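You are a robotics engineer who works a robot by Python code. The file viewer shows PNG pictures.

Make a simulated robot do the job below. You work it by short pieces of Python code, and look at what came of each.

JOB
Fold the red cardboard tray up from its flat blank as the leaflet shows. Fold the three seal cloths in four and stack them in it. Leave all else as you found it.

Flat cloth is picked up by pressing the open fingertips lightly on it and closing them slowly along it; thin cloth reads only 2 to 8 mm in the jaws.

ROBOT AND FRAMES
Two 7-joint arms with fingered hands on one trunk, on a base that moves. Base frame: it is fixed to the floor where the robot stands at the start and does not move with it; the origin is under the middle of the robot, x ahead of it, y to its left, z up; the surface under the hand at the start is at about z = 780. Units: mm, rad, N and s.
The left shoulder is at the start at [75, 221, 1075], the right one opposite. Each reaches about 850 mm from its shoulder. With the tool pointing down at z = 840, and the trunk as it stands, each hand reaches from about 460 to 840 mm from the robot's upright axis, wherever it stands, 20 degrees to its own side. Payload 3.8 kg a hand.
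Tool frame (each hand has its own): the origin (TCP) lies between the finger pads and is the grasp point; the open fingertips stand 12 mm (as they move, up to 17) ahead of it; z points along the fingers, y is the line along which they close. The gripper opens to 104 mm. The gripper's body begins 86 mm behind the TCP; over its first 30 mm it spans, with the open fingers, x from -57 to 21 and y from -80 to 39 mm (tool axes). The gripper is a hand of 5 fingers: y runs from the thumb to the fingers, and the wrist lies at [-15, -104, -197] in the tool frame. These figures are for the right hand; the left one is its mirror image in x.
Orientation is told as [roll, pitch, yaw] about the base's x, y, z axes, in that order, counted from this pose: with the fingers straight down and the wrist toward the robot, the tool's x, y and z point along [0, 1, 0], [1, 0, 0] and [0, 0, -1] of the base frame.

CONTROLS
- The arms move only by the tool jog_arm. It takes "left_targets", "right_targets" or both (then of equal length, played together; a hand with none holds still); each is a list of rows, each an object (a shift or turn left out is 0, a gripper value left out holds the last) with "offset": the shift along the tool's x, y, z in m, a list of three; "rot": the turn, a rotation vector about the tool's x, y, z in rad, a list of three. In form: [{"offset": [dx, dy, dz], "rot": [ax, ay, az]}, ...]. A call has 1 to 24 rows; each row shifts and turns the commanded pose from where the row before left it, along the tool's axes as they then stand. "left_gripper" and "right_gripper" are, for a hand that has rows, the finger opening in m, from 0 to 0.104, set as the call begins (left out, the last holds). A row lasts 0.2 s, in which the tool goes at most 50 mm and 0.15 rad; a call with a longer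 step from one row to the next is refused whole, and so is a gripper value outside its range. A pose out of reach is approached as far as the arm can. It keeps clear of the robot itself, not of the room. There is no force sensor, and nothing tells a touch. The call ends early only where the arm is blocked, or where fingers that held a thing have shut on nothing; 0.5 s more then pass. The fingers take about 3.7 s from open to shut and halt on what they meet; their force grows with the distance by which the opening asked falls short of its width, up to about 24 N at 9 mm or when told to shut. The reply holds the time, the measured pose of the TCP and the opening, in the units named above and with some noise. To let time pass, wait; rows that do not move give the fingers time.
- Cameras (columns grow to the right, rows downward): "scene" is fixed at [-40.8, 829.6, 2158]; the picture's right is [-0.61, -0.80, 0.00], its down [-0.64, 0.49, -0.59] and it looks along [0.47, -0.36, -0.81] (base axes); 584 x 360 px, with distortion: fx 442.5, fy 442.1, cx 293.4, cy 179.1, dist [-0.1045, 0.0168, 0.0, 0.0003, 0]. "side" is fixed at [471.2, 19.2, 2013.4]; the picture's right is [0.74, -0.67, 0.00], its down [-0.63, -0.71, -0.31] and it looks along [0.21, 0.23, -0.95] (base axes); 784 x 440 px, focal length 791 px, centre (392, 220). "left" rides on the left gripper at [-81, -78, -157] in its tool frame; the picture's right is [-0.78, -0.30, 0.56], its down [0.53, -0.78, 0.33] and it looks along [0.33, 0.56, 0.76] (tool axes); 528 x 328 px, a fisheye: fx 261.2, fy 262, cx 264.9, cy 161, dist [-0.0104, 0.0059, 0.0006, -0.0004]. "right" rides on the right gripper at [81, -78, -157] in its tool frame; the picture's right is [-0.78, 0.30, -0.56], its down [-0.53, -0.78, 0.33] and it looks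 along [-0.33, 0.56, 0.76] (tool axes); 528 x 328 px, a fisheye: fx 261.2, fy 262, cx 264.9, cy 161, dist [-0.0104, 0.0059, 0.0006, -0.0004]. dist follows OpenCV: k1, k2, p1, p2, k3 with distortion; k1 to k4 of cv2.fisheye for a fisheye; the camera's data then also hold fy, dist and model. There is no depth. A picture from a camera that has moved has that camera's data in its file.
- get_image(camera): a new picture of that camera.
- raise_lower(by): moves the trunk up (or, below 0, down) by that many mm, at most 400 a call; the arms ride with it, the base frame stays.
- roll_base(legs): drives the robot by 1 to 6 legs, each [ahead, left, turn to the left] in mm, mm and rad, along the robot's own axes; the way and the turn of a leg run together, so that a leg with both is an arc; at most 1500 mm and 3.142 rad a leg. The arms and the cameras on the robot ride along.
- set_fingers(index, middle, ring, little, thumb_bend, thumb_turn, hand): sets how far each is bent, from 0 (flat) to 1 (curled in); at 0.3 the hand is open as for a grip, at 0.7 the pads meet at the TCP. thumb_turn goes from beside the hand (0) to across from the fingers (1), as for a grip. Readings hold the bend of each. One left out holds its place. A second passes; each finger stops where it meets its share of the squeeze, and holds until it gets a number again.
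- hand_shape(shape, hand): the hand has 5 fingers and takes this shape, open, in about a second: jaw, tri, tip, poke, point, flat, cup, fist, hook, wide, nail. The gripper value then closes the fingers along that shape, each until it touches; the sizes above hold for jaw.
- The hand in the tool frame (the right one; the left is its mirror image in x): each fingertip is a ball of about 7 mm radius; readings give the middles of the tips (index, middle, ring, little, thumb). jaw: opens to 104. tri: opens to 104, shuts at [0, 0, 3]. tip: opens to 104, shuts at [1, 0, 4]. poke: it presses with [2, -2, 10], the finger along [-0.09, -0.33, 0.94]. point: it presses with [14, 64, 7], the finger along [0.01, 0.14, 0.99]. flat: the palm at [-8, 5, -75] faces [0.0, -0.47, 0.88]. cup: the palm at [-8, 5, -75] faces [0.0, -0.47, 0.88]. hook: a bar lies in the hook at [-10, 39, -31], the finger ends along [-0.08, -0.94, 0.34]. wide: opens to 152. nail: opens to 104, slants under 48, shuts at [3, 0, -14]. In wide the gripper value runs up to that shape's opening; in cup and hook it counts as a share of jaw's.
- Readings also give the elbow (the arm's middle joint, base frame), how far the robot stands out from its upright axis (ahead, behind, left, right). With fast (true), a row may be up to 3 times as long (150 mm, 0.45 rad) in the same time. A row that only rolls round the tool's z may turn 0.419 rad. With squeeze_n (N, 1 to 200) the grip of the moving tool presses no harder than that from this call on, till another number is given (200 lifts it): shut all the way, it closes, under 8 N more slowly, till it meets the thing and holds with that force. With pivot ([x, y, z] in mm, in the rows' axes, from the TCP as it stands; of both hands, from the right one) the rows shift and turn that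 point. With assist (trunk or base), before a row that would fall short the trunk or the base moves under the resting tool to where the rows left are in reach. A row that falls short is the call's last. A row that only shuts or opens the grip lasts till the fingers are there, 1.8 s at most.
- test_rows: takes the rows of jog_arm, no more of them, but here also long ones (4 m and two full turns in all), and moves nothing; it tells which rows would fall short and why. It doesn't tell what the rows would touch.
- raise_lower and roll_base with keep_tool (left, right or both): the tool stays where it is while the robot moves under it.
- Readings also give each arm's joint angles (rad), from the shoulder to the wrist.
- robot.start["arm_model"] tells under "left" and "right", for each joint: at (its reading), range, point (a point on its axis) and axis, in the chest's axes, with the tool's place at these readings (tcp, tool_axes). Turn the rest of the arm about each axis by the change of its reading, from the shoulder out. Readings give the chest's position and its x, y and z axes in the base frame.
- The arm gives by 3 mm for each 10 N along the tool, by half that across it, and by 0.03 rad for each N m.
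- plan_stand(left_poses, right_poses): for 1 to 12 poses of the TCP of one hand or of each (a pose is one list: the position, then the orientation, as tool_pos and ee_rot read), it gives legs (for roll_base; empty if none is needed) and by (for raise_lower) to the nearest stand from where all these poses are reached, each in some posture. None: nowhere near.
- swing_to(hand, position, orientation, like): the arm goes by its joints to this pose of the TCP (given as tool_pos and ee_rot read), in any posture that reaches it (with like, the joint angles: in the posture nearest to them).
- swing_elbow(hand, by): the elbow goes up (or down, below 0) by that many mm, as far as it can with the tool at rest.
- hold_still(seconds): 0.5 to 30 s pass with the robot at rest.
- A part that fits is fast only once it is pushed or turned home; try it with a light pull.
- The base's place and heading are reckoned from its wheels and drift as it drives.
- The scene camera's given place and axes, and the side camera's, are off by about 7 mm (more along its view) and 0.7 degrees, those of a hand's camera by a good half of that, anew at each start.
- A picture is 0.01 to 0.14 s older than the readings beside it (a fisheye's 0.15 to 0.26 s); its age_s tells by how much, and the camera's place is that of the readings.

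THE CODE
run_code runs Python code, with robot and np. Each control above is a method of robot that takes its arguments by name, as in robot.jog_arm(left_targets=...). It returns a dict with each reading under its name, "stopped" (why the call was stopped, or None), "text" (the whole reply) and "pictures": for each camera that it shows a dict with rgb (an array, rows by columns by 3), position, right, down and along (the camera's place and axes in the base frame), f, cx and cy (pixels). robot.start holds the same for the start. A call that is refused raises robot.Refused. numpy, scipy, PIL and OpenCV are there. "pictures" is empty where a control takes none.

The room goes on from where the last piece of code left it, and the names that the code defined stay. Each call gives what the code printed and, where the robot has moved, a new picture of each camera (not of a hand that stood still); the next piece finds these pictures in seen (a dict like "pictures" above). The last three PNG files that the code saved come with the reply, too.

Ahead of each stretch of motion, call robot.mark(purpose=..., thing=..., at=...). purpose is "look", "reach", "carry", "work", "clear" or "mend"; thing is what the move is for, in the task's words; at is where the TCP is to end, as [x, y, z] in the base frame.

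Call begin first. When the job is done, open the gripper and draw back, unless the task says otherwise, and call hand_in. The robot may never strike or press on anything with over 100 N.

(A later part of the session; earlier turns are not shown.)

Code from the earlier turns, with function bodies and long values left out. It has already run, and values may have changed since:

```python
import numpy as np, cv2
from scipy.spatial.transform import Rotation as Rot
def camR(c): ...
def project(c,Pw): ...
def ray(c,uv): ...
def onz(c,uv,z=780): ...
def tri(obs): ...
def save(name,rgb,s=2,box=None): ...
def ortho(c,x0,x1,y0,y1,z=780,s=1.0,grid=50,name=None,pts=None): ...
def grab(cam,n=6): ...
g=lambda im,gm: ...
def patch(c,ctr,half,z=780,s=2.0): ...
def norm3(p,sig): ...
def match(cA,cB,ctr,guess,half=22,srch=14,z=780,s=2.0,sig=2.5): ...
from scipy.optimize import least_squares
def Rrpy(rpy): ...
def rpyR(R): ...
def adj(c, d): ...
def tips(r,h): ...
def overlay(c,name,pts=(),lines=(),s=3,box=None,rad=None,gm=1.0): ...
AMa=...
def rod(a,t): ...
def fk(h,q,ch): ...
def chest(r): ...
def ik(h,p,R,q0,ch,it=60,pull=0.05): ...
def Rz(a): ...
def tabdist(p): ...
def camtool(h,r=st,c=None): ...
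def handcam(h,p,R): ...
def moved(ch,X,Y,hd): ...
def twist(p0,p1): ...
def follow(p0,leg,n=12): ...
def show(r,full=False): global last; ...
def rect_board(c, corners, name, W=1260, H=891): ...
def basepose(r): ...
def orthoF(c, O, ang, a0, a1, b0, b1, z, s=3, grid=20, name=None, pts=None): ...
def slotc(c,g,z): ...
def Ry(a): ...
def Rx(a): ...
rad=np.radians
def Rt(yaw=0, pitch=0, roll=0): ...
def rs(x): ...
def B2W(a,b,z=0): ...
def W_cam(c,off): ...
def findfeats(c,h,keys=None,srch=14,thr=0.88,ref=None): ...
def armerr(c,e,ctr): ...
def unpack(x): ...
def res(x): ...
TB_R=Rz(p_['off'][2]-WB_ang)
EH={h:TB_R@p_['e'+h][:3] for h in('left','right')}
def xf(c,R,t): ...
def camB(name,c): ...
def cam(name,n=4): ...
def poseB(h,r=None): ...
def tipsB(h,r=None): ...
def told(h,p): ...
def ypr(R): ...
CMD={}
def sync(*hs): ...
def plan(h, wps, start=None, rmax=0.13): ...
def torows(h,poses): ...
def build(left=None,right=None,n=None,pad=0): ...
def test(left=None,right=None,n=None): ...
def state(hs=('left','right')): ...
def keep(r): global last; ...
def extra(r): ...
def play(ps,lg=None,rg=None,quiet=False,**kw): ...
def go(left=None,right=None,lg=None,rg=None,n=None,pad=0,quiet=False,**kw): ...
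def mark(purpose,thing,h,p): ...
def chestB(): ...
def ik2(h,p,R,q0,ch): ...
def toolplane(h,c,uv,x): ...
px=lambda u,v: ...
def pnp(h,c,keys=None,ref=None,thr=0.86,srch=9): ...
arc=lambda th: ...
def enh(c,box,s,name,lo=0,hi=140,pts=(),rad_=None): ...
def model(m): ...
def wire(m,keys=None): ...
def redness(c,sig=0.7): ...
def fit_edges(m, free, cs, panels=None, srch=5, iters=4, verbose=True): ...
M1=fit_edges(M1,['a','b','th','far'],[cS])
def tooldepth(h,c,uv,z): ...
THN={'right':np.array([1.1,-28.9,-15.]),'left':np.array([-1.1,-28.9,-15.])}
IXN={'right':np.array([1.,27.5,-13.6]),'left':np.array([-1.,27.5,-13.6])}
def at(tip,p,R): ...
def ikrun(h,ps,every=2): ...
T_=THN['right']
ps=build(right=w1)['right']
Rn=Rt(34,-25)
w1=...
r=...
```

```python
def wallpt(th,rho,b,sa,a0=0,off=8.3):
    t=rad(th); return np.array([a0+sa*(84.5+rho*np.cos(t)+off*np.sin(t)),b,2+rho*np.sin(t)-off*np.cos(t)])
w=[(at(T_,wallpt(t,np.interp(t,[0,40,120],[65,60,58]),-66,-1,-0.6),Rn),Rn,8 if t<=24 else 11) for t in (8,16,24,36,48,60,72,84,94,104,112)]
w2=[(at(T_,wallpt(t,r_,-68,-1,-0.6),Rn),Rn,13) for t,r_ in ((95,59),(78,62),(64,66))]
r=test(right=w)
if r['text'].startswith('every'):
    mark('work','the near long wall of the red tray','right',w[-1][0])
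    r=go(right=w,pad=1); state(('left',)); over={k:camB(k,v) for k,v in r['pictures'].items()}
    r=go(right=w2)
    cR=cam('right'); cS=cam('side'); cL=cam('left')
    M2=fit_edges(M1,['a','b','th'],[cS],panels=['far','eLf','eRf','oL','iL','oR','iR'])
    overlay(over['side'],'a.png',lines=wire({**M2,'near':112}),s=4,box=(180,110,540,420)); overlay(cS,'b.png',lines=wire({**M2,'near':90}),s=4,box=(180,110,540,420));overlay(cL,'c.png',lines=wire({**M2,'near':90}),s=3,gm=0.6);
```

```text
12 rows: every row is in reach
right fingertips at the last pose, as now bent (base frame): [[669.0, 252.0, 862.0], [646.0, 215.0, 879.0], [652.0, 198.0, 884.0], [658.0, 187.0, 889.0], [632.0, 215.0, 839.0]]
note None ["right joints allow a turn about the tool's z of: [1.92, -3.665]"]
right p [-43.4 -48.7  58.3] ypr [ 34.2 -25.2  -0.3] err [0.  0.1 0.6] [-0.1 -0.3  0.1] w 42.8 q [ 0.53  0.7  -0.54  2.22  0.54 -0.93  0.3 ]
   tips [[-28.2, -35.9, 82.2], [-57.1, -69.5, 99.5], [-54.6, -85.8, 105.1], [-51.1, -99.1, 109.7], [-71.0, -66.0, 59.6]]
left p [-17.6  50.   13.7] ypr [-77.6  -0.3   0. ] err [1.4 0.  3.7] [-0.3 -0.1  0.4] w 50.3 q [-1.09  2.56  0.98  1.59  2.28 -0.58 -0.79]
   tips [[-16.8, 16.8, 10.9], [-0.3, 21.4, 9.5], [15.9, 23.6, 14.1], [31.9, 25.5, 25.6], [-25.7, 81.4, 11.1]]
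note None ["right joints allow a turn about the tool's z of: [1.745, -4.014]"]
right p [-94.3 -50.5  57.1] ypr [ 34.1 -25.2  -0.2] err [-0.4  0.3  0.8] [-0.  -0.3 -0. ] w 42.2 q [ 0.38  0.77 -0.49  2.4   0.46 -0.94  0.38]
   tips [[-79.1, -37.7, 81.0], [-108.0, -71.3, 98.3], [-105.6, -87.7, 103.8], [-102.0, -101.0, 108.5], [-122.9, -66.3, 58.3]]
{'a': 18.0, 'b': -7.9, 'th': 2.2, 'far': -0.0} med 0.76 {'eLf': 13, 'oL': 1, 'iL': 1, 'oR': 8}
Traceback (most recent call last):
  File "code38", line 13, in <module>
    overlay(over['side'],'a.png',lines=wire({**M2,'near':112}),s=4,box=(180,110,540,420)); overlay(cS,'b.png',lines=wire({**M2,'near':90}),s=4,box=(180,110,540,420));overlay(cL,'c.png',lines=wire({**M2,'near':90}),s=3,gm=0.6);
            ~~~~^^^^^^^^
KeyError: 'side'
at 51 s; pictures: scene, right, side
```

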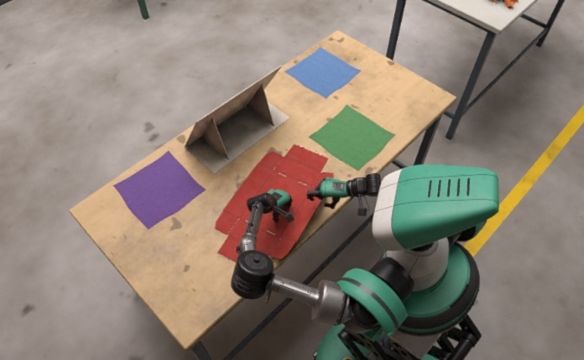

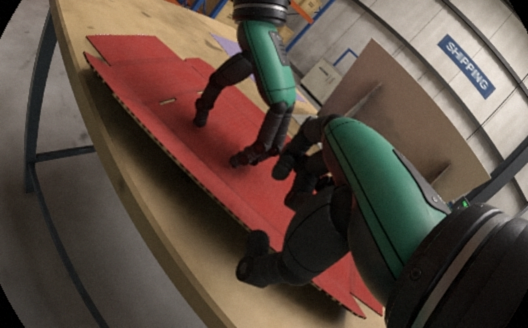

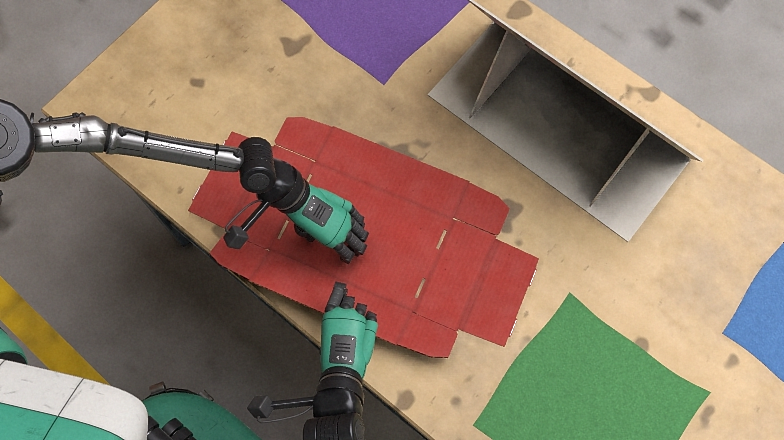

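```python
cC=cam('scene')
def guess(m,free,obs):
    x0=[m.get(k,0.) for k in free]
    f=lambda x:np.concatenate([project(c,model({**m,**dict(zip(free,x))})[k][j])-uv for c,k,j,uv in obs])
    s=least_squares(f,x0); m={**m,**dict(zip(free,map(float,s.x)))}; print({k:round(v,1) for k,v in m.items()},np.round(s.fun,1)); return m
M2=guess(M1,['a','b','th'],[(cS,'iR',1,(538,259)),(cS,'iR',10,(505,346)),(cS,'iL',10,(188,211))])
M2=fit_edges(M2,['a','b','th'],[cS],panels=['far','eLf','eRf','oL','iL','oR','iR'])
M2=guess(M2,['near'],[(cR,'eLn',3,(84,53)),(cS,'eRn',3,(450,357))])
overlay(cS,'a.png',lines=wire(M2),s=4,box=(180,100,560,400)); overlay(cR,'b.png',lines=wire(M2),s=3,gm=0.6); overlay(cL,'c.png',lines=wire(M2),s=3,gm=0.6);
```

```text
{'a': 38.6, 'b': 17.7, 'th': 15.3, 'far': -0.0} [ 0.8 -0.9 -0.8  0.7 -0.   0.1]
{'a': 38.9, 'b': 18.8, 'th': 15.1, 'far': -0.0} med 0.13 {'far': 49, 'eLf': 23, 'eRf': 23, 'oL': 7, 'iL': 32, 'oR': 12, 'iR': 50}
{'a': 38.9, 'b': 18.8, 'th': 15.1, 'far': -0.0, 'near': 26.4} [-2.3 -2.5 -2.6  0.3]
at 51 s; pictures: a.png, b.png, c.png
```

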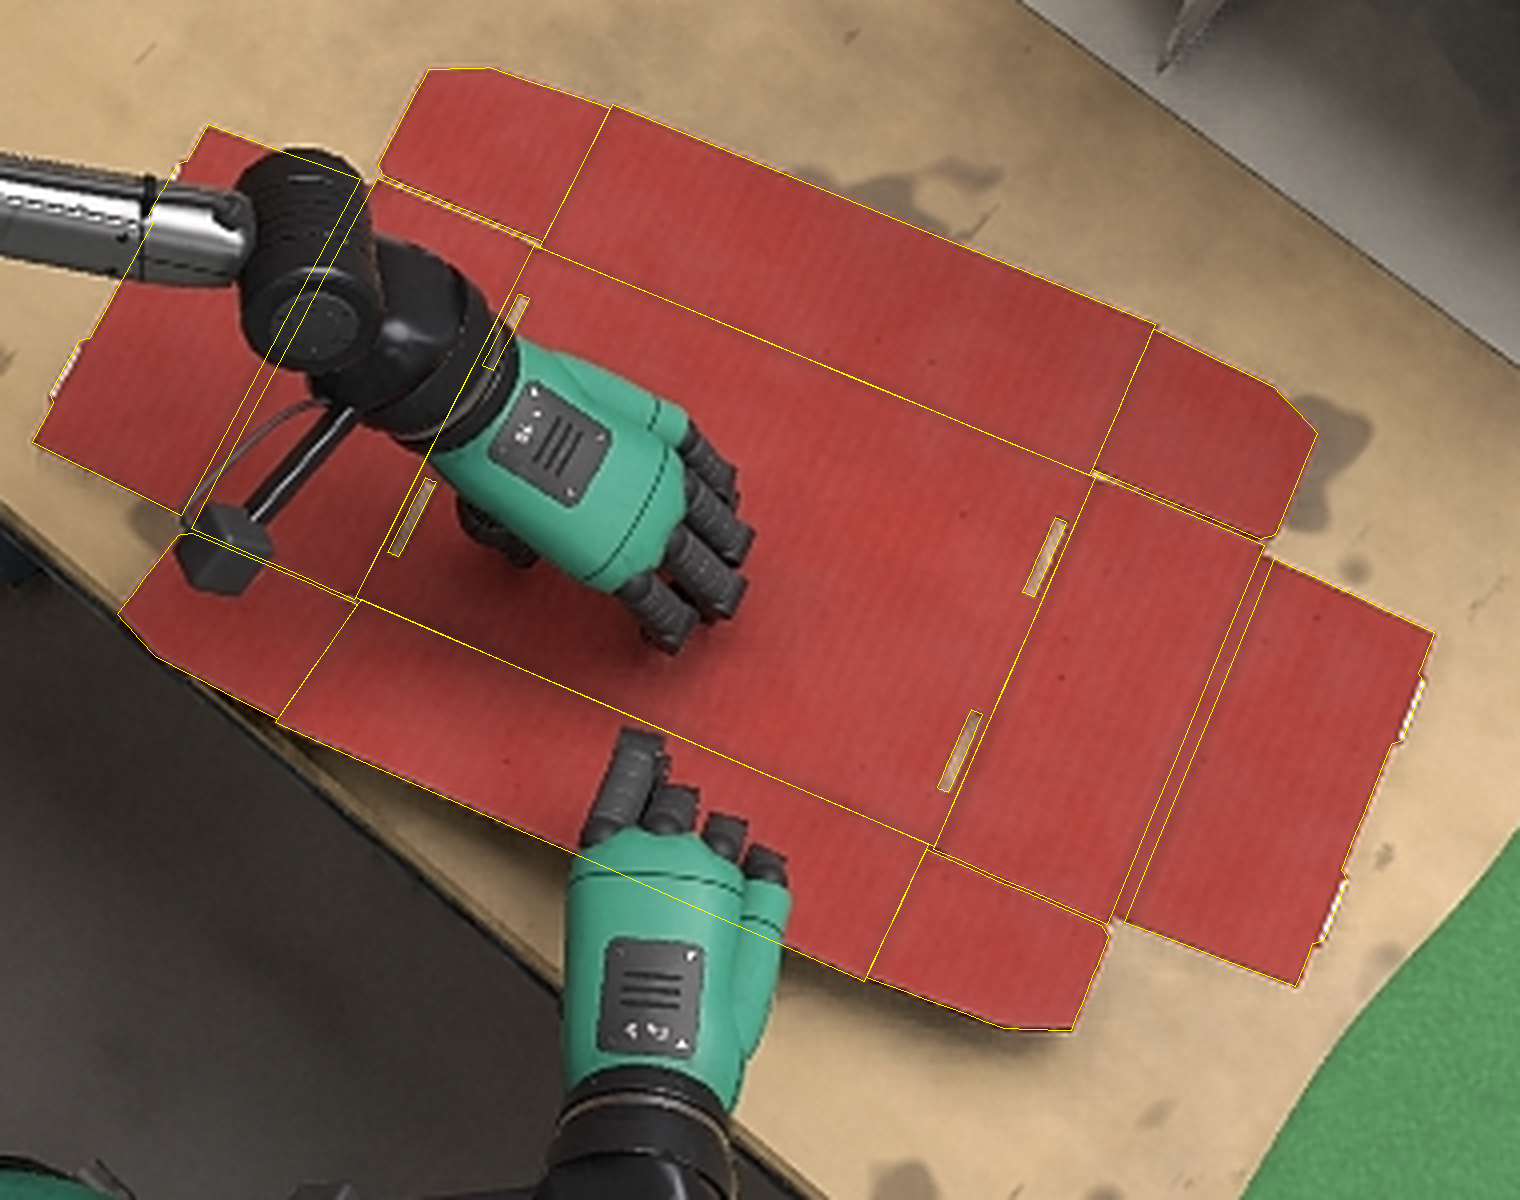

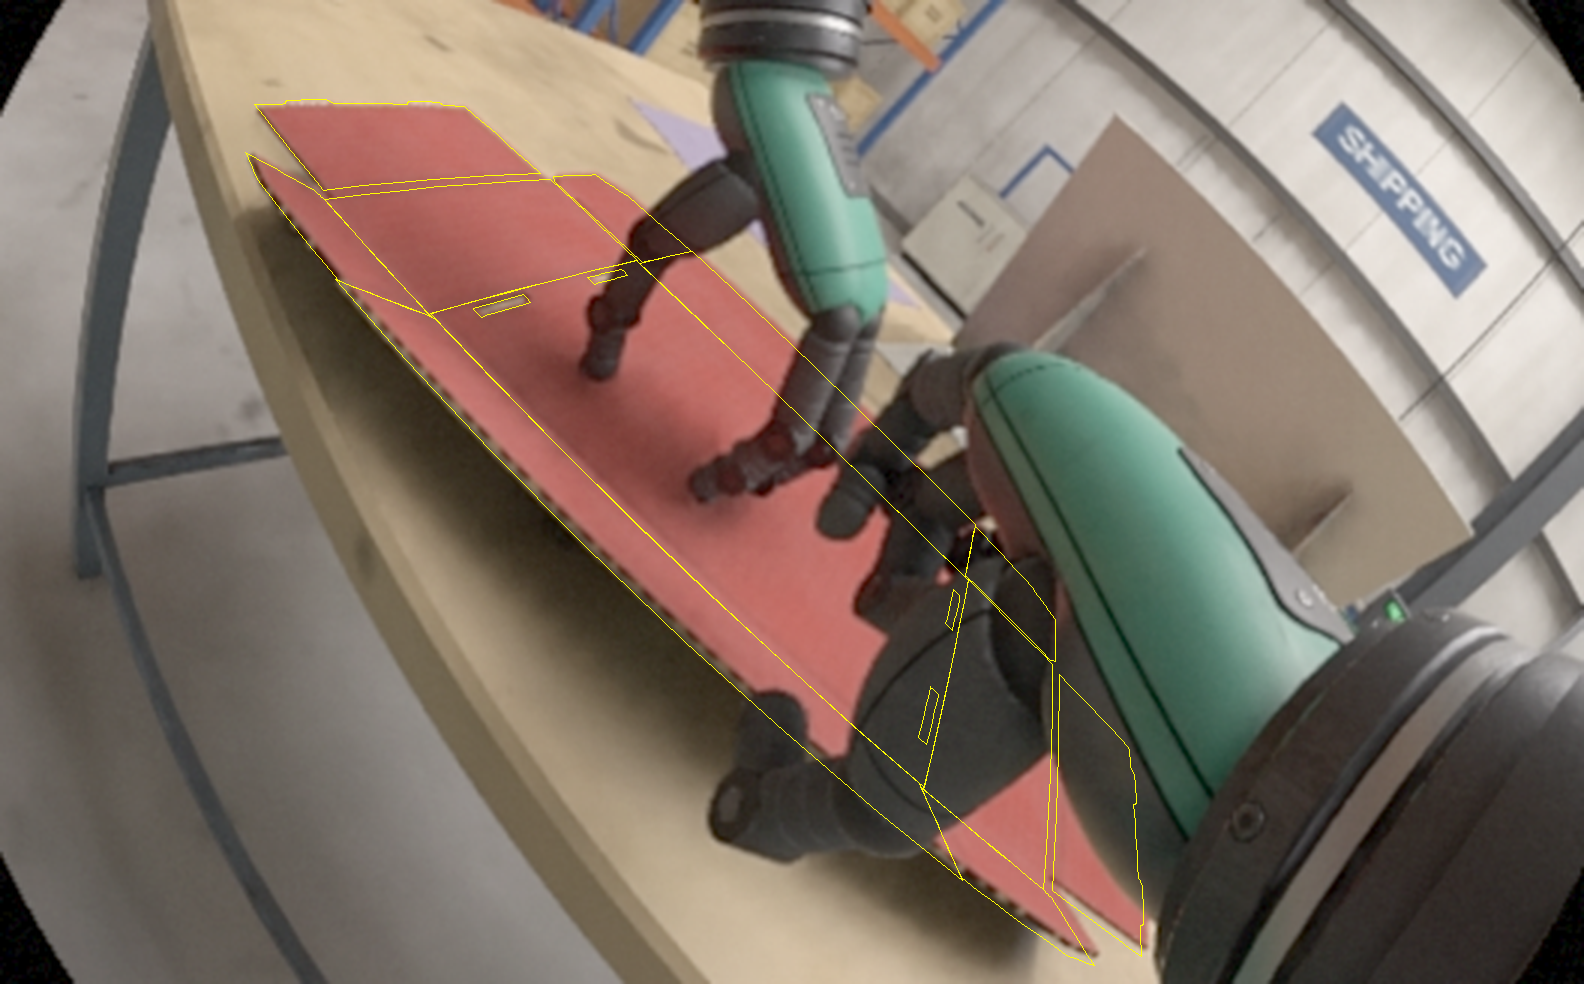

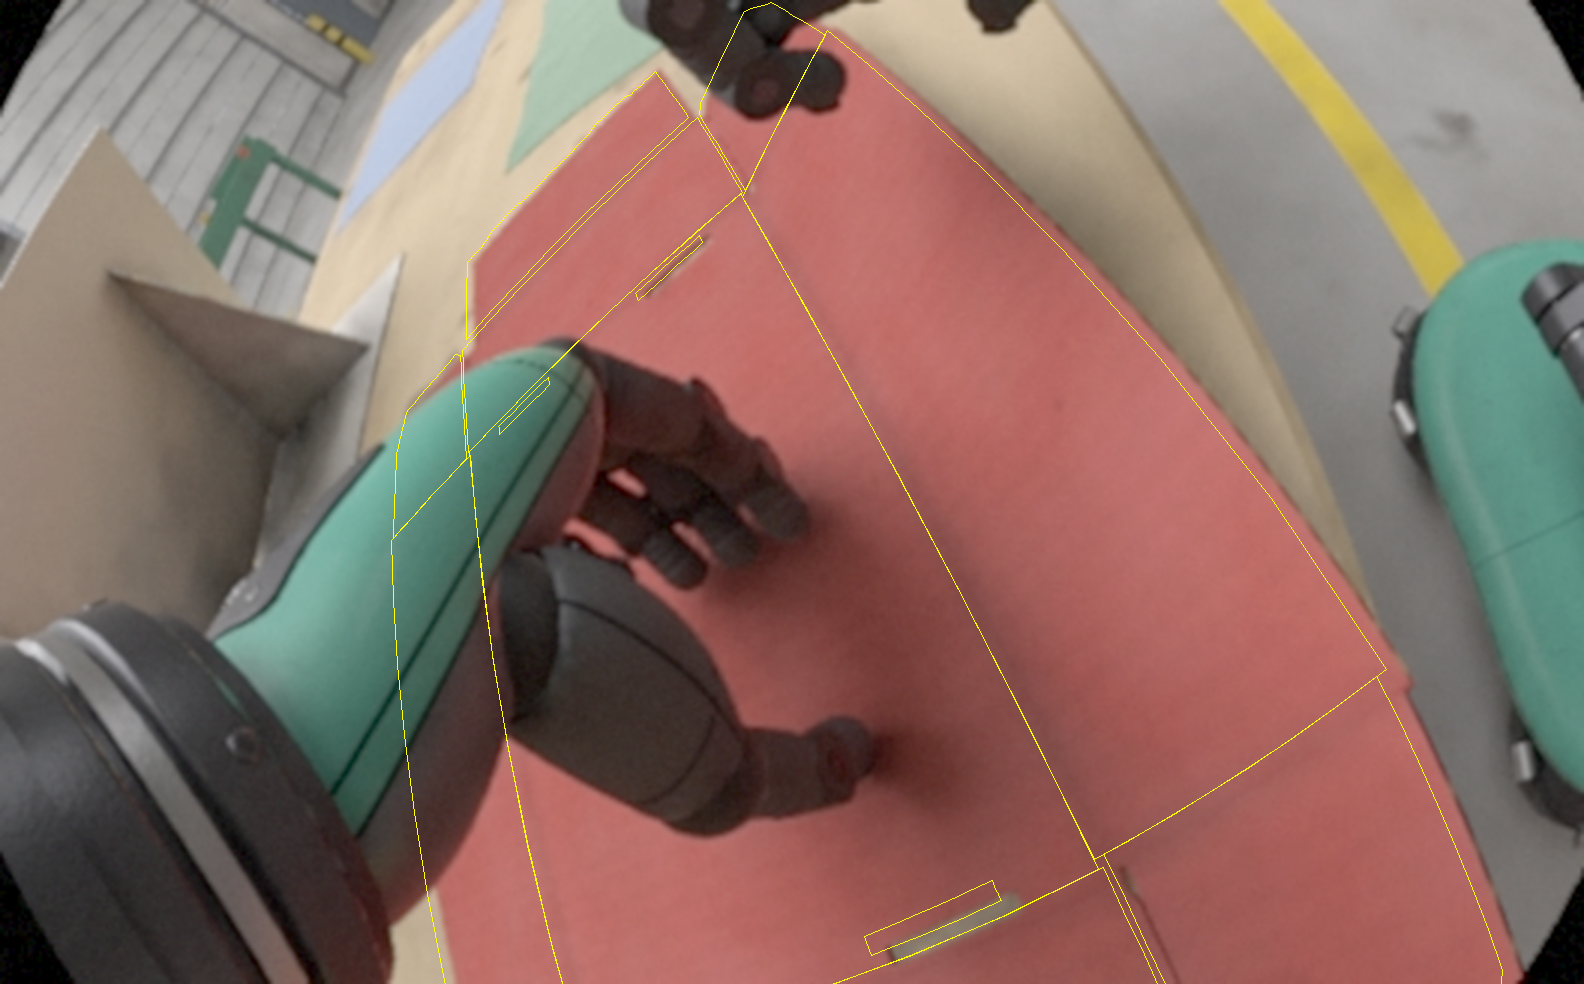

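```python
def manifold(h,p,R,zs=range(80,381,40),q0=None,ch=None):
    m=AMa[h]; lo,hi=m['rng'][:,0]+0.01,m['rng'][:,1]-0.01; q=np.clip(np.array(last[h+'_joint angles'] if q0 is None else q0),lo+1e-3,hi-1e-3); ch=ch or chestB()
    for z in sorted(zs,key=lambda z:-z):
        def f(q):
            P_,R_,pts,_=fk(h,q,ch); return np.r_[P_-p,Rot.from_matrix(R@R_.T).as_rotvec()*300,(pts[3][2]-z)*0.2]
        s=least_squares(f,q,bounds=(lo,hi),max_nfev=80); q=s.x
        print(' z',z,'e',round(np.linalg.norm(s.fun),1),'mg',round(np.minimum(q-lo,hi-q).min(),2),np.round(q,2),np.round(fk(h,q,ch)[2][3]))
keep(robot.hold_still(seconds=0.5)) if False else None
state()
manifold('left',*CMD['left'])
print('roll pose, right hand')
for th_,a0 in ((0,-70),(-20,0)):
    for nm,pb,yw,pt in [('start',(-70,-275,5),60,-25),('vert',(0,-165,100),90,-50),('horiz',(0,-105,65),90,-32),('pinch',(0,-125,35),90,0)]:
        p=Rz(rad(th_))@np.array(pb,float)+[a0,0,0]; q,e,mg,pts=ik2('right',p,Rt(yw+th_,pt),np.array(last['right_joint angles']),chestB()); print(th_,nm,round(e,1),round(mg,2),np.round(q,2),np.round(pts[3]))
```

```text
left p [-18.1  50.2  13.5] ypr [-77.6  -0.3  -0.1] err [0.9 0.2 3.5] [-0.3 -0.   0.4] w 50.0 q [-1.1   2.56  0.98  1.59  2.29 -0.58 -0.79]
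   tips [[-17.3, 17.0, 10.7], [-0.7, 21.6, 9.2], [15.4, 23.8, 13.8], [31.5, 25.7, 25.3], [-23.9, 82.3, 9.8]]
right p [-94.3 -50.5  57.1] ypr [ 34.1 -25.2  -0.2] err [-0.4  0.3  0.8] [-0.  -0.3 -0. ] w 42.2 q [ 0.38  0.77 -0.49  2.4   0.46 -0.94  0.38]
   tips [[-79.1, -37.7, 81.0], [-108.0, -71.3, 98.3], [-105.6, -87.7, 103.8], [-102.0, -101.0, 108.5], [-122.9, -66.3, 58.3]]
 z 360 e 4.2 mg 0.0 [-1.11  2.56  1.    1.59  2.26 -0.59 -0.78] [-234.  376.  340.]
 z 320 e 2.8 mg 0.0 [-1.14  2.55  1.04  1.58  2.22 -0.61 -0.76] [-234.  377.  334.]
 z 280 e 10.8 mg 0.0 [-1.14  2.55  1.04  1.58  2.22 -0.61 -0.76] [-234.  377.  334.]
 z 240 e 18.8 mg 0.0 [-1.14  2.55  1.04  1.58  2.22 -0.61 -0.76] [-234.  377.  334.]
 z 200 e 26.8 mg 0.0 [-1.14  2.55  1.04  1.58  2.22 -0.61 -0.76] [-234.  378.  334.]
 z 160 e 34.8 mg 0.0 [-1.14  2.55  1.04  1.58  2.22 -0.61 -0.76] [-234.  378.  334.]
 z 120 e 42.8 mg 0.0 [-1.14  2.54  1.04  1.58  2.22 -0.61 -0.76] [-234.  378.  334.]
 z 80 e 50.8 mg 0.0 [-1.14  2.54  1.04  1.58  2.22 -0.61 -0.76] [-235.  378.  334.]
roll pose, right hand
0 start 0.0 0.54 [-0.1   0.69  0.41  1.97  1.74 -1.28 -1.12] [-539. -401.   83.]
0 vert 0.0 0.44 [ 0.61  0.63 -0.1   1.49  2.15 -1.56 -1.31] [-379. -375.   87.]
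0 horiz 0.0 0.71 [ 0.75  0.78 -0.48  1.66  2.02 -1.29 -1.21] [-363. -402.  123.]
0 pinch 0.0 0.63 [ 1.09  0.85 -0.85  1.75  1.65 -1.36 -0.89] [-323. -412.  176.]
-20 start 0.0 0.18 [-0.31  0.43  0.46  2.32  1.34 -1.06 -0.8 ] [-606. -338.   61.]
-20 vert 0.1 0.7 [ 0.35  0.75 -0.05  1.79  2.15 -1.07 -1.26] [-439. -404.   88.]
-20 horiz 0.0 0.69 [ 0.62  0.78 -0.38  1.81  1.78 -0.99 -0.94] [-388. -403.  108.]
-20 pinch 0.0 0.71 [ 1.01  0.81 -0.75  1.79  1.42 -1.28 -0.54] [-328. -404.  159.]
at 51 s; pictures: none, as the robot has not moved
```

```python
M=dict(M2)
def bl(a,b,z=0,m=None):
    m=m or M; return Rz(rad(m['th']))@np.array([a,b,z],float)+[m['a'],m['b'],0]
def unbl(p,m=None):
    m=m or M; return (np.asarray(p,float)-[m['a'],m['b'],0])@Rz(rad(m['th']))
def Rb(yaw=0,pitch=0,roll=0): return Rt(yaw+M['th'],pitch,roll)
def toldpose(h,p,R): return told(h,p),[float(v) for v in rpyR(TB_R.T@R)]
RF=Rb(-10,10); IL=IXN['left']
like=np.array([1.3,0.1,-0.66,1.0,0.5,-1.39,0.3])
for z in (110,25):
    q,e,mg,pts=ik2('left',at(IL,bl(168,60,z),RF),RF,like,chestB()); print(z,round(e,1),round(mg,2),np.round(q,2),np.round(pts[3]))
pH=at(IL,bl(160,60,110),RF); qH=ik2('left',pH,RF,like,chestB())[0]
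pU=CMD['left'][0]+[15,10,90]; qU=ik2('left',pU,CMD['left'][1],np.array(last['left_joint angles']),chestB())[0]; print(np.round(qU,2))
for s in np.linspace(0,1,9): print(np.round(fk('left',qU+(qH-qU)*s,chestB())[0]))
test(left=[(pU,None,25)])
```

```text
110 0.0 0.54 [ 1.54  0.19 -0.9   0.88  0.69 -1.46  0.59] [-203.  267.  240.]
25 0.0 0.57 [ 1.41  0.18 -0.92  0.85  0.64 -1.31  0.61] [-212.  264.  204.]
[-1.01  2.51  1.12  1.56  2.28 -0.8  -0.74]
[ -4.  60. 100.]
[ 63. 298. 167.]
[ 28. 504. 198.]
[-42. 623. 148.]
[-72. 633.  46.]
[-37. 548. -41.]
[ 36. 406. -63.]
[107. 253.  -9.]
[148. 117. 101.]
4 rows: every row is in reach
left fingertips at the last pose, as now bent (base frame): [[678.0, 320.0, 872.0], [694.0, 327.0, 872.0], [709.0, 332.0, 876.0], [725.0, 336.0, 888.0], [660.0, 383.0, 873.0]]
at 51 s; pictures: scene, side
```

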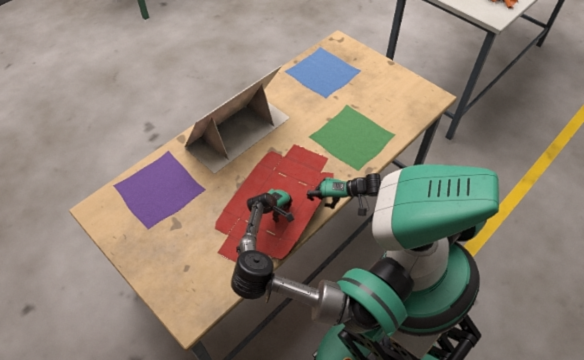

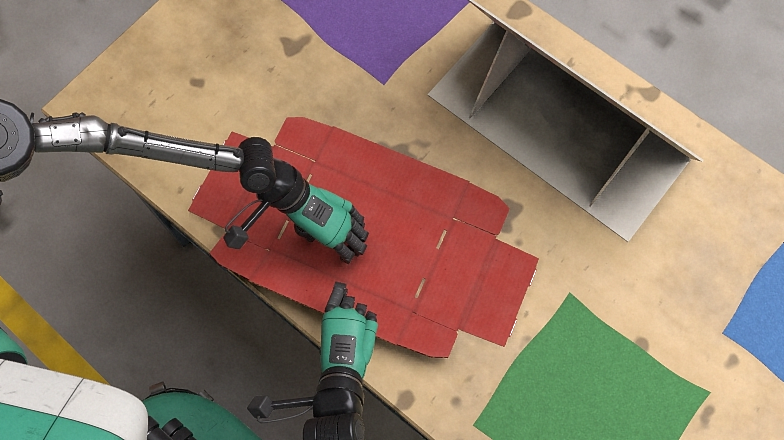

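```python
def carry(h,m0,m1,n=6,dz=0,v=12):
    p,R=CMD[h]; pb=unbl(p,m0); Rr=Rz(-rad(m0['th']))@R; out=[]
    for s in np.linspace(0,1,n+1)[1:]:
        m={k:m0[k]+(m1[k]-m0[k])*s for k in('a','b','th')}; out.append((bl(*pb,m)+[0,0,dz*min(1,s*n)],Rz(rad(m['th']))@Rr,v))
    return out
Mt=dict(M,a=2,b=8,th=0)
wl=carry('left',M,Mt,dz=-2,v=7)
RF=Rt(10,10); IR=IXN['right']
wr=[(at(IR,(-50,-62,92),Rt(28,-15)),Rt(28,-15),22,25),(at(IR,(90,-60,85),Rt(14,4)),Rt(14,4),35,40),(at(IR,(176,-50,55),RF),RF,25)]
test(left=wl,right=wr); ikrun('left',build(left=wl)['left'])
```

```text
10 rows: every row is in reach
left fingertips at the last pose, as now bent (base frame): [[630.0, 305.0, 780.0], [647.0, 307.0, 780.0], [663.0, 308.0, 784.0], [679.0, 308.0, 796.0], [629.0, 370.0, 781.0]]
right fingertips at the last pose, as now bent (base frame): [[873.0, 276.0, 835.0], [853.0, 257.0, 873.0], [856.0, 241.0, 881.0], [859.0, 230.0, 888.0], [820.0, 257.0, 846.0]]
0 [-25.  51.   8.] e 0.2 mg 0.0 [-1.13  2.56  1.01  1.58  2.29 -0.62 -0.87] elbow [-234.  376.  338.]
2 [-39.  53.   8.] e 0.2 mg 0.0 [-1.13  2.55  1.01  1.58  2.37 -0.69 -1.03] elbow [-234.  376.  337.]
3 [-46.  53.   8.] e 0.2 mg 0.0 [-1.13  2.55  1.02  1.58  2.4  -0.73 -1.11] elbow [-234.  376.  336.]
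at 51 s; pictures: scene, side
```

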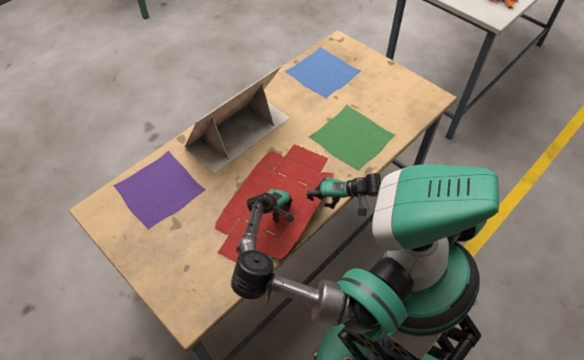

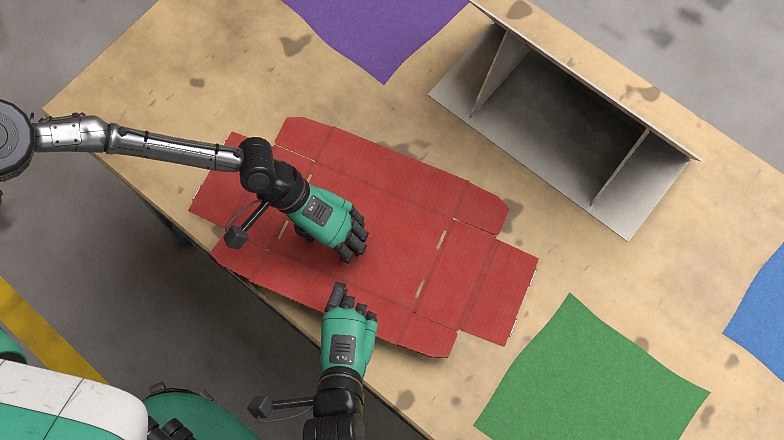

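```python
wl=carry('left',M,Mt,dz=-1,v=7)
mark('mend','the blank of the red tray, turned out of square','left',wl[-1][0])
r=go(left=wl,right=wr)
cS=cam('side'); FL=['far','eLf','eRf','oL','iL','oR','iR']
overlay(cS,'a.png',lines=wire(Mt),s=4,box=(180,100,560,420));
```

```text
note None ["left joints allow a turn about the tool's z of: [0.0, -0.349]", "right joints allow a turn about the tool's z of: [0.698, -0.524]"]
left p [-43.6  52.4  14.2] ypr [-92.8  -0.3   0.4] err [ 2.2 -0.8  5.2] [-0.3 -0.4  0.3] w 48.3 q [-1.17  2.52  1.08  1.59  2.32 -0.75 -1.06]
   tips [[-49.9, 22.2, 11.2], [-34.3, 20.2, 10.2], [-18.3, 18.1, 14.7], [-2.3, 15.7, 26.4], [-40.9, 82.9, 10.6]]
right p [146.6 -55.5  47.7] ypr [ 9.9 10.2 -0.1] err [-0.6  0.6  1.4] [-0.1  0.2 -0. ] w 42.2 q [ 1.39  0.06 -0.69  0.84  0.54 -1.38  0.27]
   tips [[175.7, -48.4, 55.8], [153.3, -64.2, 94.6], [153.3, -79.3, 103.2], [154.6, -92.3, 109.6], [120.6, -57.2, 67.5]]
at 54 s; pictures: scene, right, left, side, a.png
```

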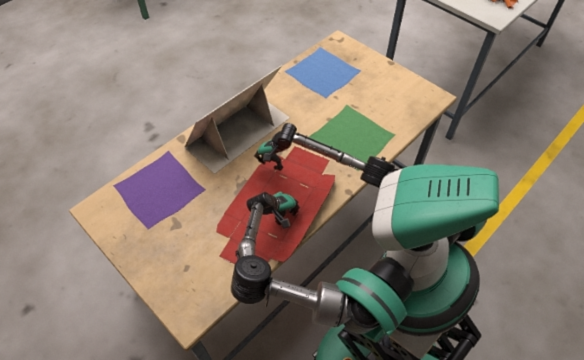

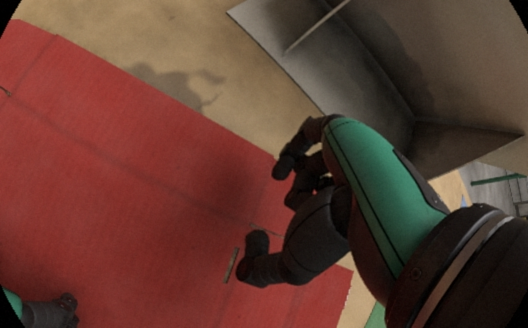

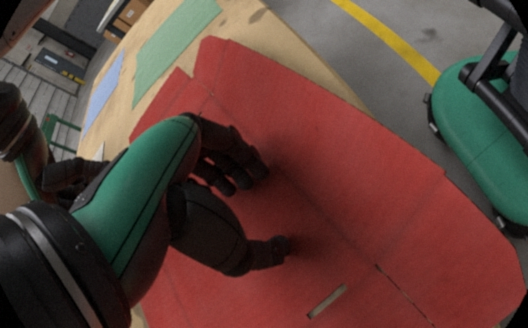

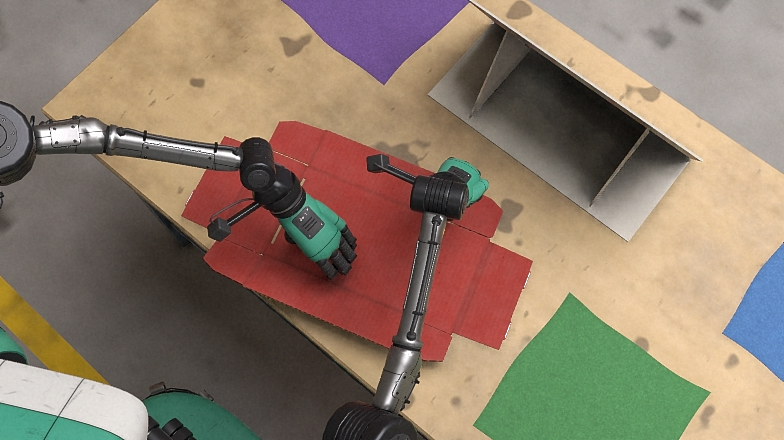

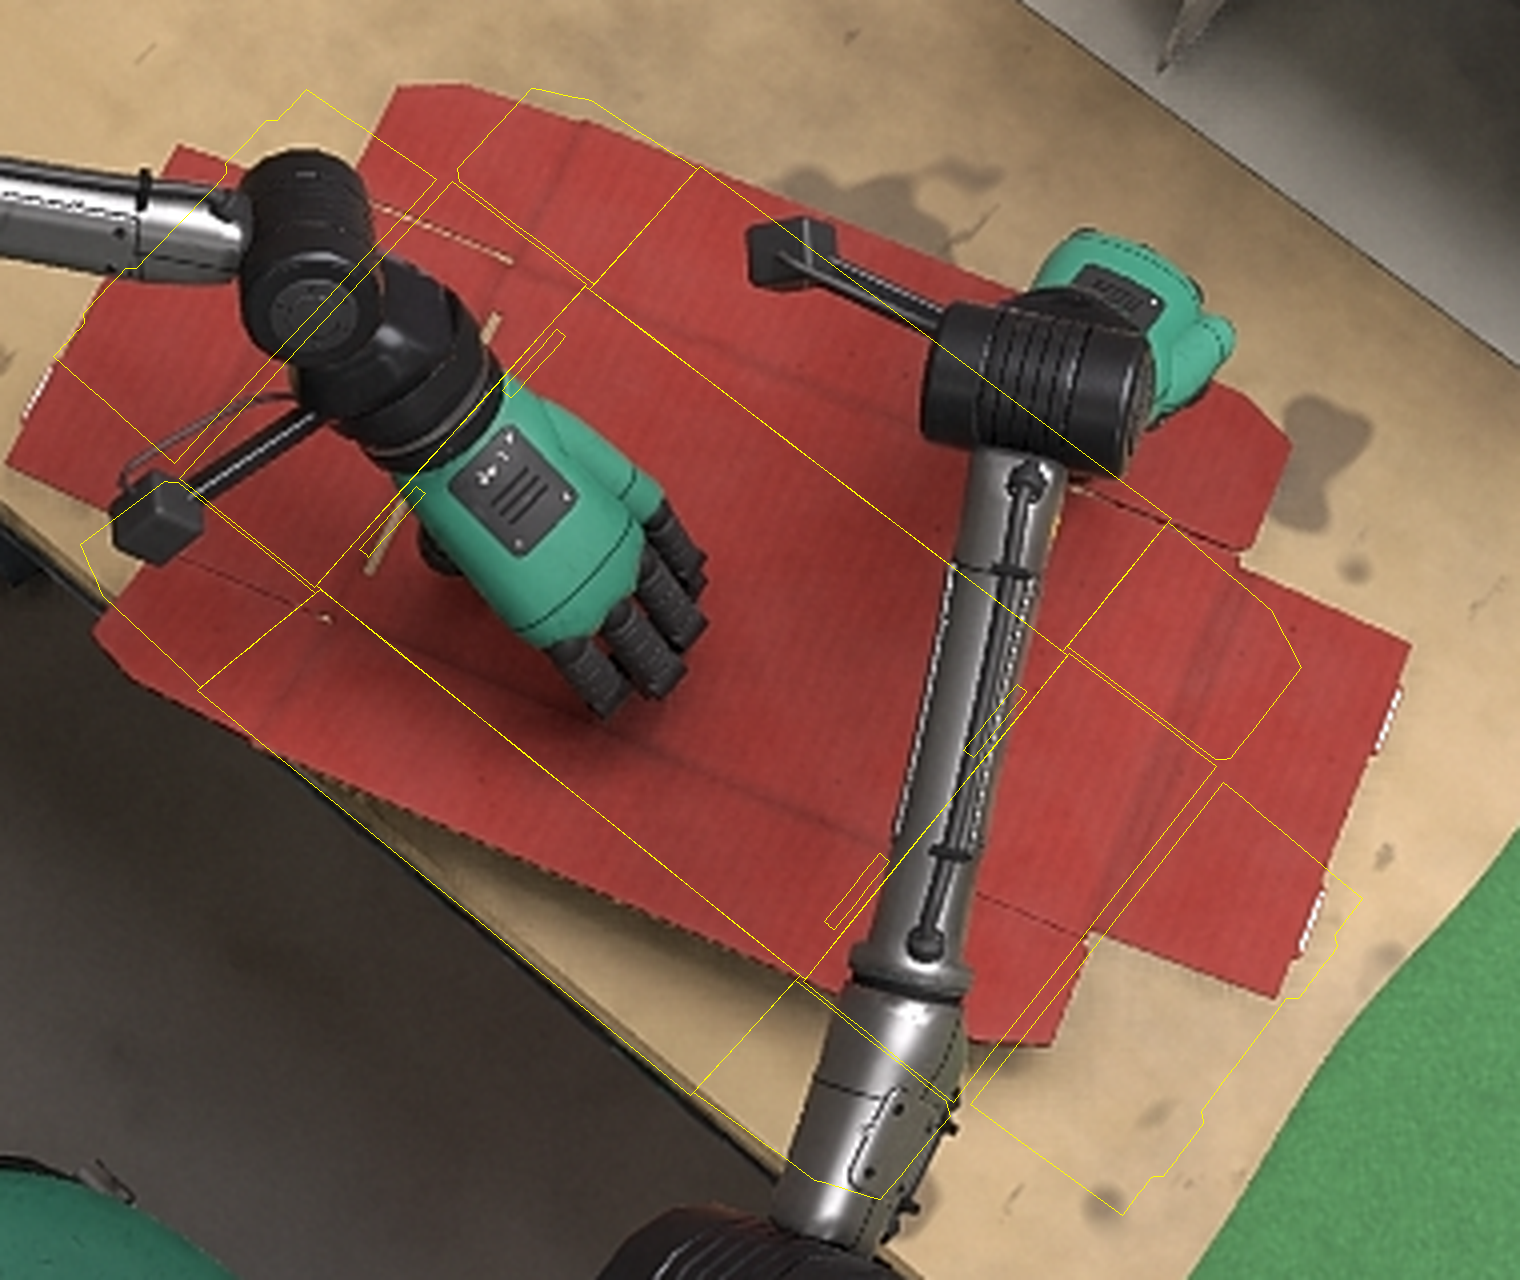

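```python
M=guess(M,['a','b','th'],[(cS,'iR',1,(532.3,261)),(cS,'iR',10,(499,349.2)),(cS,'iL',10,(181.3,215.5))])
M=fit_edges(M,['a','b','th'],[cS],panels=FL)
cL=cam('left'); cR=cam('right')
def selfcal(h,c,m,panels,srch=8,iters=4):
    # shift of the hand camera that lays the model's outlines on its picture
    m2=fit_edges(m,['a','b','th'],[c],panels=panels,srch=srch,iters=iters,verbose=False); p=poseB(h)[0]
    d=bl(*unbl(p,m2),m)-p; print(h,'true minus told',np.round(d,1),'turn',round(m['th']-m2['th'],2)); return d
dR=selfcal('right',cR,M,FL)
print('left tips in blank frame',np.round([unbl(t+[6,-3,0]) for t in tipsB('left')],1).tolist())
pL,RL=CMD['left']; RLn=Rb(-95)
wl=[(pL+[0,0,30],None,14,15),(bl(-128,50,62)-[6,-3,0],RLn,22,18),(bl(-134,50,15)-[6,-3,0],RLn,9)]
RF=Rb(4,4)
wr=[(at(IR,bl(140,-55,125),RF),RF,20)]
test(left=wl,right=wr)
for a,z in((153,110),(153,78),(135,78)):
    q,e,mg,pts=ik2('right',at(IR,bl(a,-55,z),RF),RF,np.array(last['right_joint angles']),chestB()); print(a,z,round(e,1),np.round(q,2))
overlay(cL,'a.png',lines=wire(M),s=3,gm=0.6);
```

```text
{'a': 27.5, 'b': 22.0, 'th': 15.6, 'far': -0.0, 'near': 26.4} [ 0.5 -0.5 -0.4  0.4 -0.1  0.1]
{'a': 27.2, 'b': 22.6, 'th': 15.6, 'far': -0.0, 'near': 26.4} med 0.13 {'far': 33, 'eLf': 22, 'eRf': 17, 'oL': 2, 'iL': 30, 'oR': 9, 'iR': 50}
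right true minus told [-1.2 -0.8  0. ] turn 0.04
left tips in blank frame [[-69.4, 15.9, 11.2], [-55.0, 9.8, 10.2], [-40.1, 3.4, 14.7], [-25.4, -3.1, 26.4], [-44.4, 71.9, 10.6]]
11 rows: every row is in reach
left fingertips at the last pose, as now bent (base frame): [[567.0, 278.0, 788.0], [582.0, 284.0, 787.0], [598.0, 288.0, 791.0], [613.0, 292.0, 803.0], [550.0, 338.0, 788.0]]
right fingertips at the last pose, as now bent (base frame): [[863.0, 333.0, 905.0], [844.0, 309.0, 940.0], [849.0, 293.0, 948.0], [853.0, 282.0, 954.0], [814.0, 304.0, 910.0]]
153 110 0.0 [ 1.61  0.07 -1.06  0.76  0.93 -1.2   0.25]
153 78 0.0 [ 1.55  0.06 -1.05  0.75  0.9  -1.15  0.25]
135 78 0.0 [ 1.49  0.14 -1.03  0.93  0.85 -1.21  0.32]
at 54 s; pictures: scene, side, a.png
```

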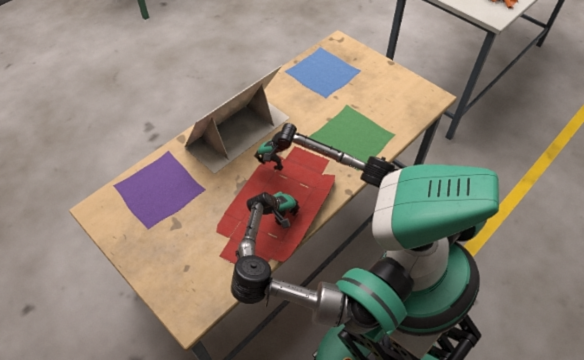

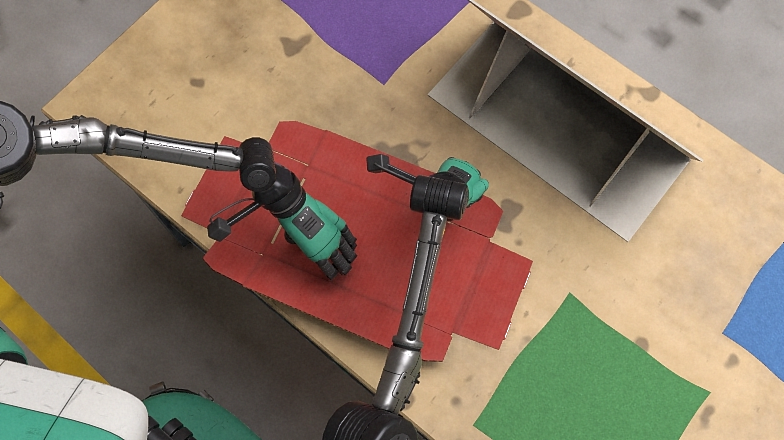

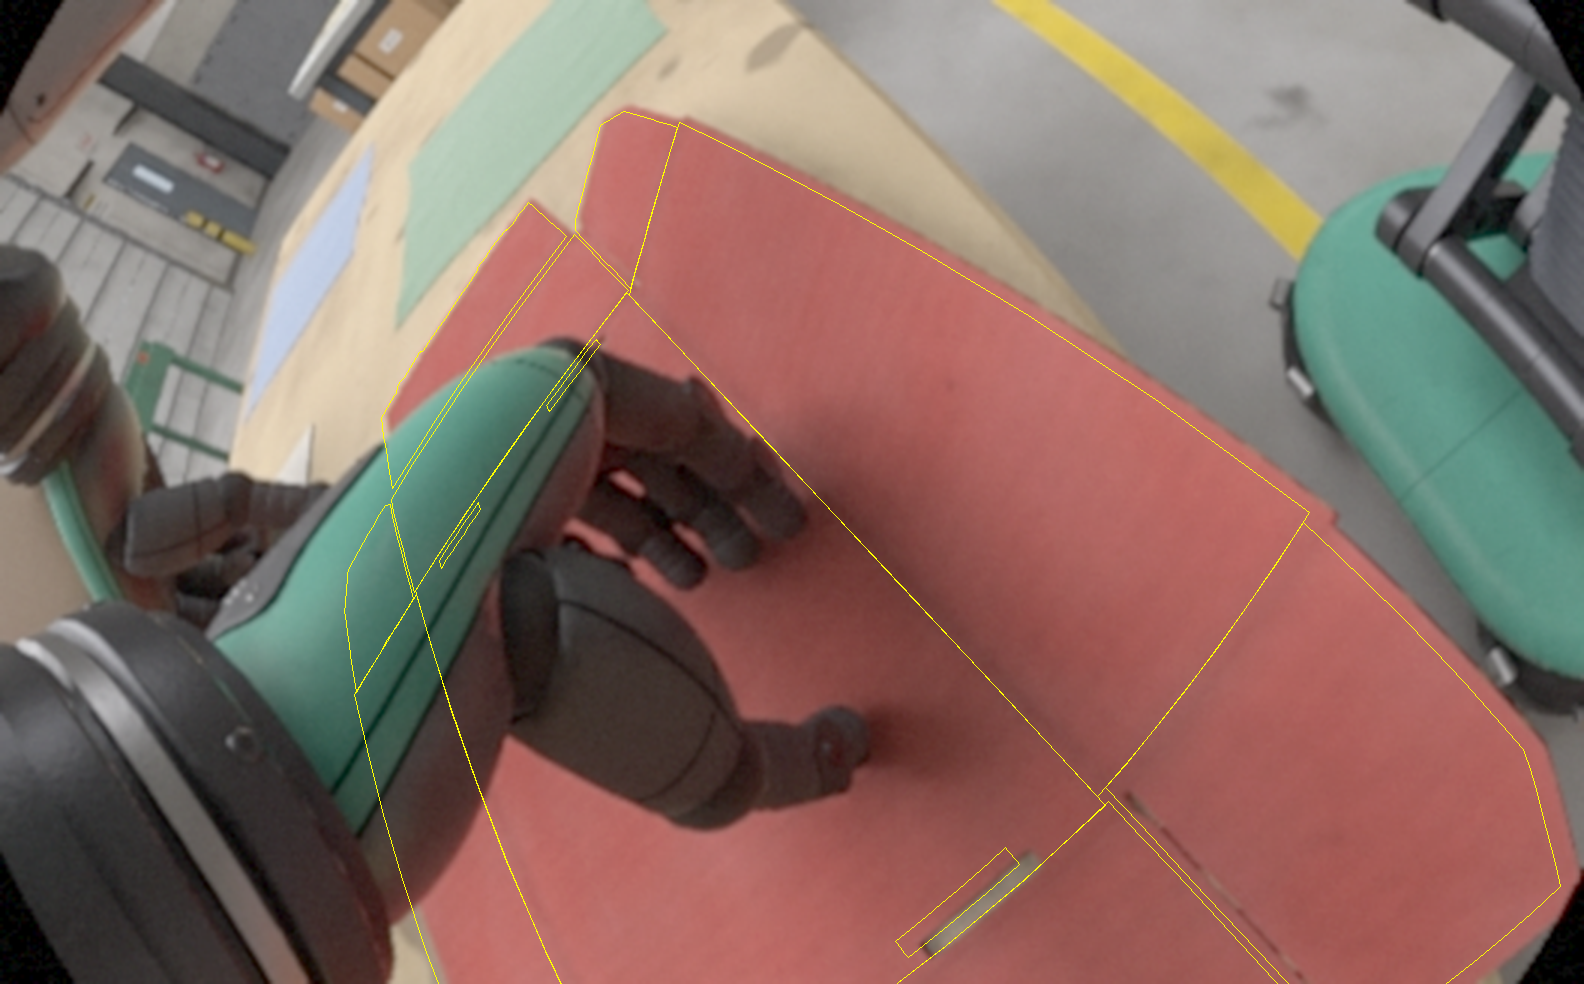

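```python
def recal(h,d):
    d=np.array(d,float); EH[h]=EH[h]+d; CMD[h]=(CMD[h][0]+d,CMD[h][1])
EH0={h:EH[h].copy() for h in EH}
recal('left',[5.5,-3.5,0]); recal('right',[-1,-1,0])
pL,RL=CMD['left']
wl=[(pL+[0,0,32],None,12,15),(bl(-128,50,60),RLn,22,18),(bl(-133,50,17),RLn,8)]
wr=[(at(IR,bl(150,-55,112),RF),RF,20)]
ps=build(left=wl); N=len(ps['left']); pr=build(right=wr,n=5)['right']; ps['right']=pr+[pr[-1]]*(N-5)
mark('work','the blank of the red tray, rocked up by its near wall','left',wl[-1][0])
r=play(ps)
cS=cam('side'); cR=cam('right'); cC=cam('scene')
```

```text
note None ["left joints allow a turn about the tool's z of: [0.698, 0.0]", "right joints allow a turn about the tool's z of: [0.873, -0.349]"]
left p [-114.6   35.4   17.5] ypr [-79.4  -0.3   0. ] err [-0.3  0.6  0.5] [-0.3 -0.1 -0.1] w 49.6 q [-0.9   2.49  0.82  2.01  2.04 -0.38 -0.45]
   tips [[-114.9, 2.8, 14.3], [-98.0, 6.0, 13.5], [-82.0, 7.9, 17.9], [-65.9, 9.4, 29.4], [-120.2, 67.2, 13.7]]
right p [160.2  -0.  100.5] ypr [19.8  3.9 -0. ] err [0.1 0.4 0.2] [ 0.  -0.1  0.2] w 42.2 q [ 1.48 -0.03 -0.67  0.78  0.58 -1.31  0.15]
   tips [[186.6, 11.6, 111.8], [163.4, -9.3, 147.7], [165.1, -24.5, 155.9], [167.9, -37.3, 162.1], [133.0, -6.8, 117.4]]
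at 57 s; pictures: scene, right, left, side
```

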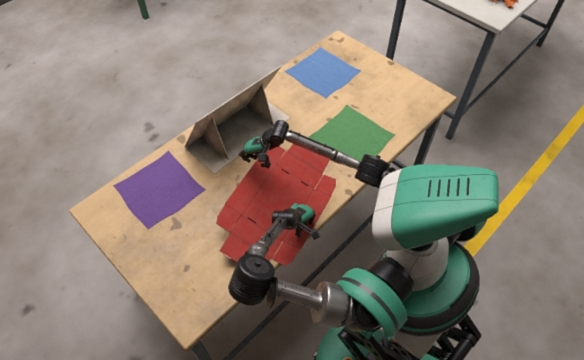

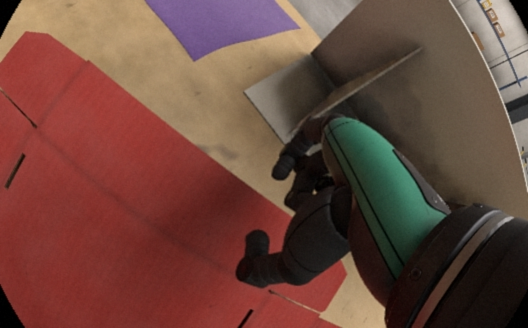

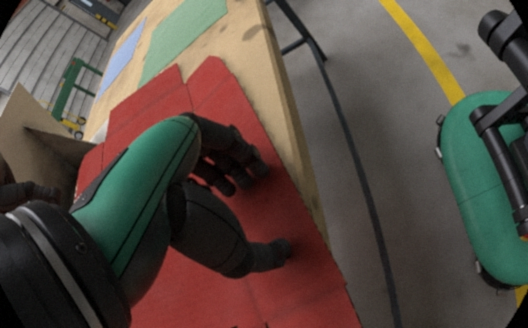

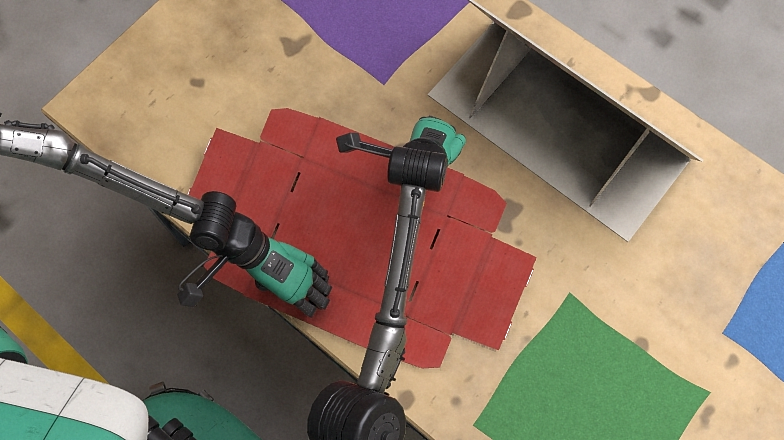

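```python
model_flat=model
def model(m):
    out=model_flat({**m,'a':0,'b':0,'th':0}); t=rad(m.get('tilt',0.)); o=np.array([-84.5,0,0.])
    Rm=Rz(rad(m.get('th',0))); tt=np.array([m.get('a',0),m.get('b',0),0.])
    return {k:((v-o)@Ry(-t).T+o)@Rm.T+tt for k,v in out.items()}
M['tilt']=15
M=guess(M,['a','b','th','tilt'],[(cS,'iR',1,(535,257.5)),(cS,'iR',10,(499,350)),(cS,'iL',1,(216,128)),(cR,'far',1,(90,60)),(cS,'far',1,(320,118))])
M=fit_edges(M,['a','b','th','tilt','far'],[cS,cR,cC],panels=FL)
md=model(M); e0,e1=md['far'][1],md['far'][2]; print(np.round(md['far'],1)); E=e0+(e1-e0)*(125.5+55)/251; print('edge at finger',E,unbl(E))
overlay(cS,'a.png',lines=wire(M),s=4,box=(180,100,560,400)); overlay(cR,'b.png',tipsB('right')[[0,4]],wire(M),rad=6,s=3,gm=0.6);
```

```text
{'a': 26.1, 'b': 21.9, 'th': 15.7, 'far': -0.0, 'near': 26.4, 'tilt': 17.4} [ 1.2 -0.4 -0.8  0.3  0.2 -0.1 -0.3  0.5 -0.5 -0.8]
{'a': 25.8, 'b': 22.5, 'th': 15.7, 'far': -1.4, 'near': 26.4, 'tilt': 17.6} med 0.35 {'far': 105, 'eLf': 65, 'eRf': 40, 'oL': 1, 'iL': 51, 'oR': 2, 'iR': 92}
[[ 65.  164.   52.5]
 [132.5 183.   72.8]
 [200.6 -58.6  72.8]
 [133.1 -77.6  52.5]]
edge at finger [181.48657229   9.26857124  72.8274374 ] [146.25854517 -55.          72.8274374 ]
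at 57 s; pictures: a.png, b.png
```

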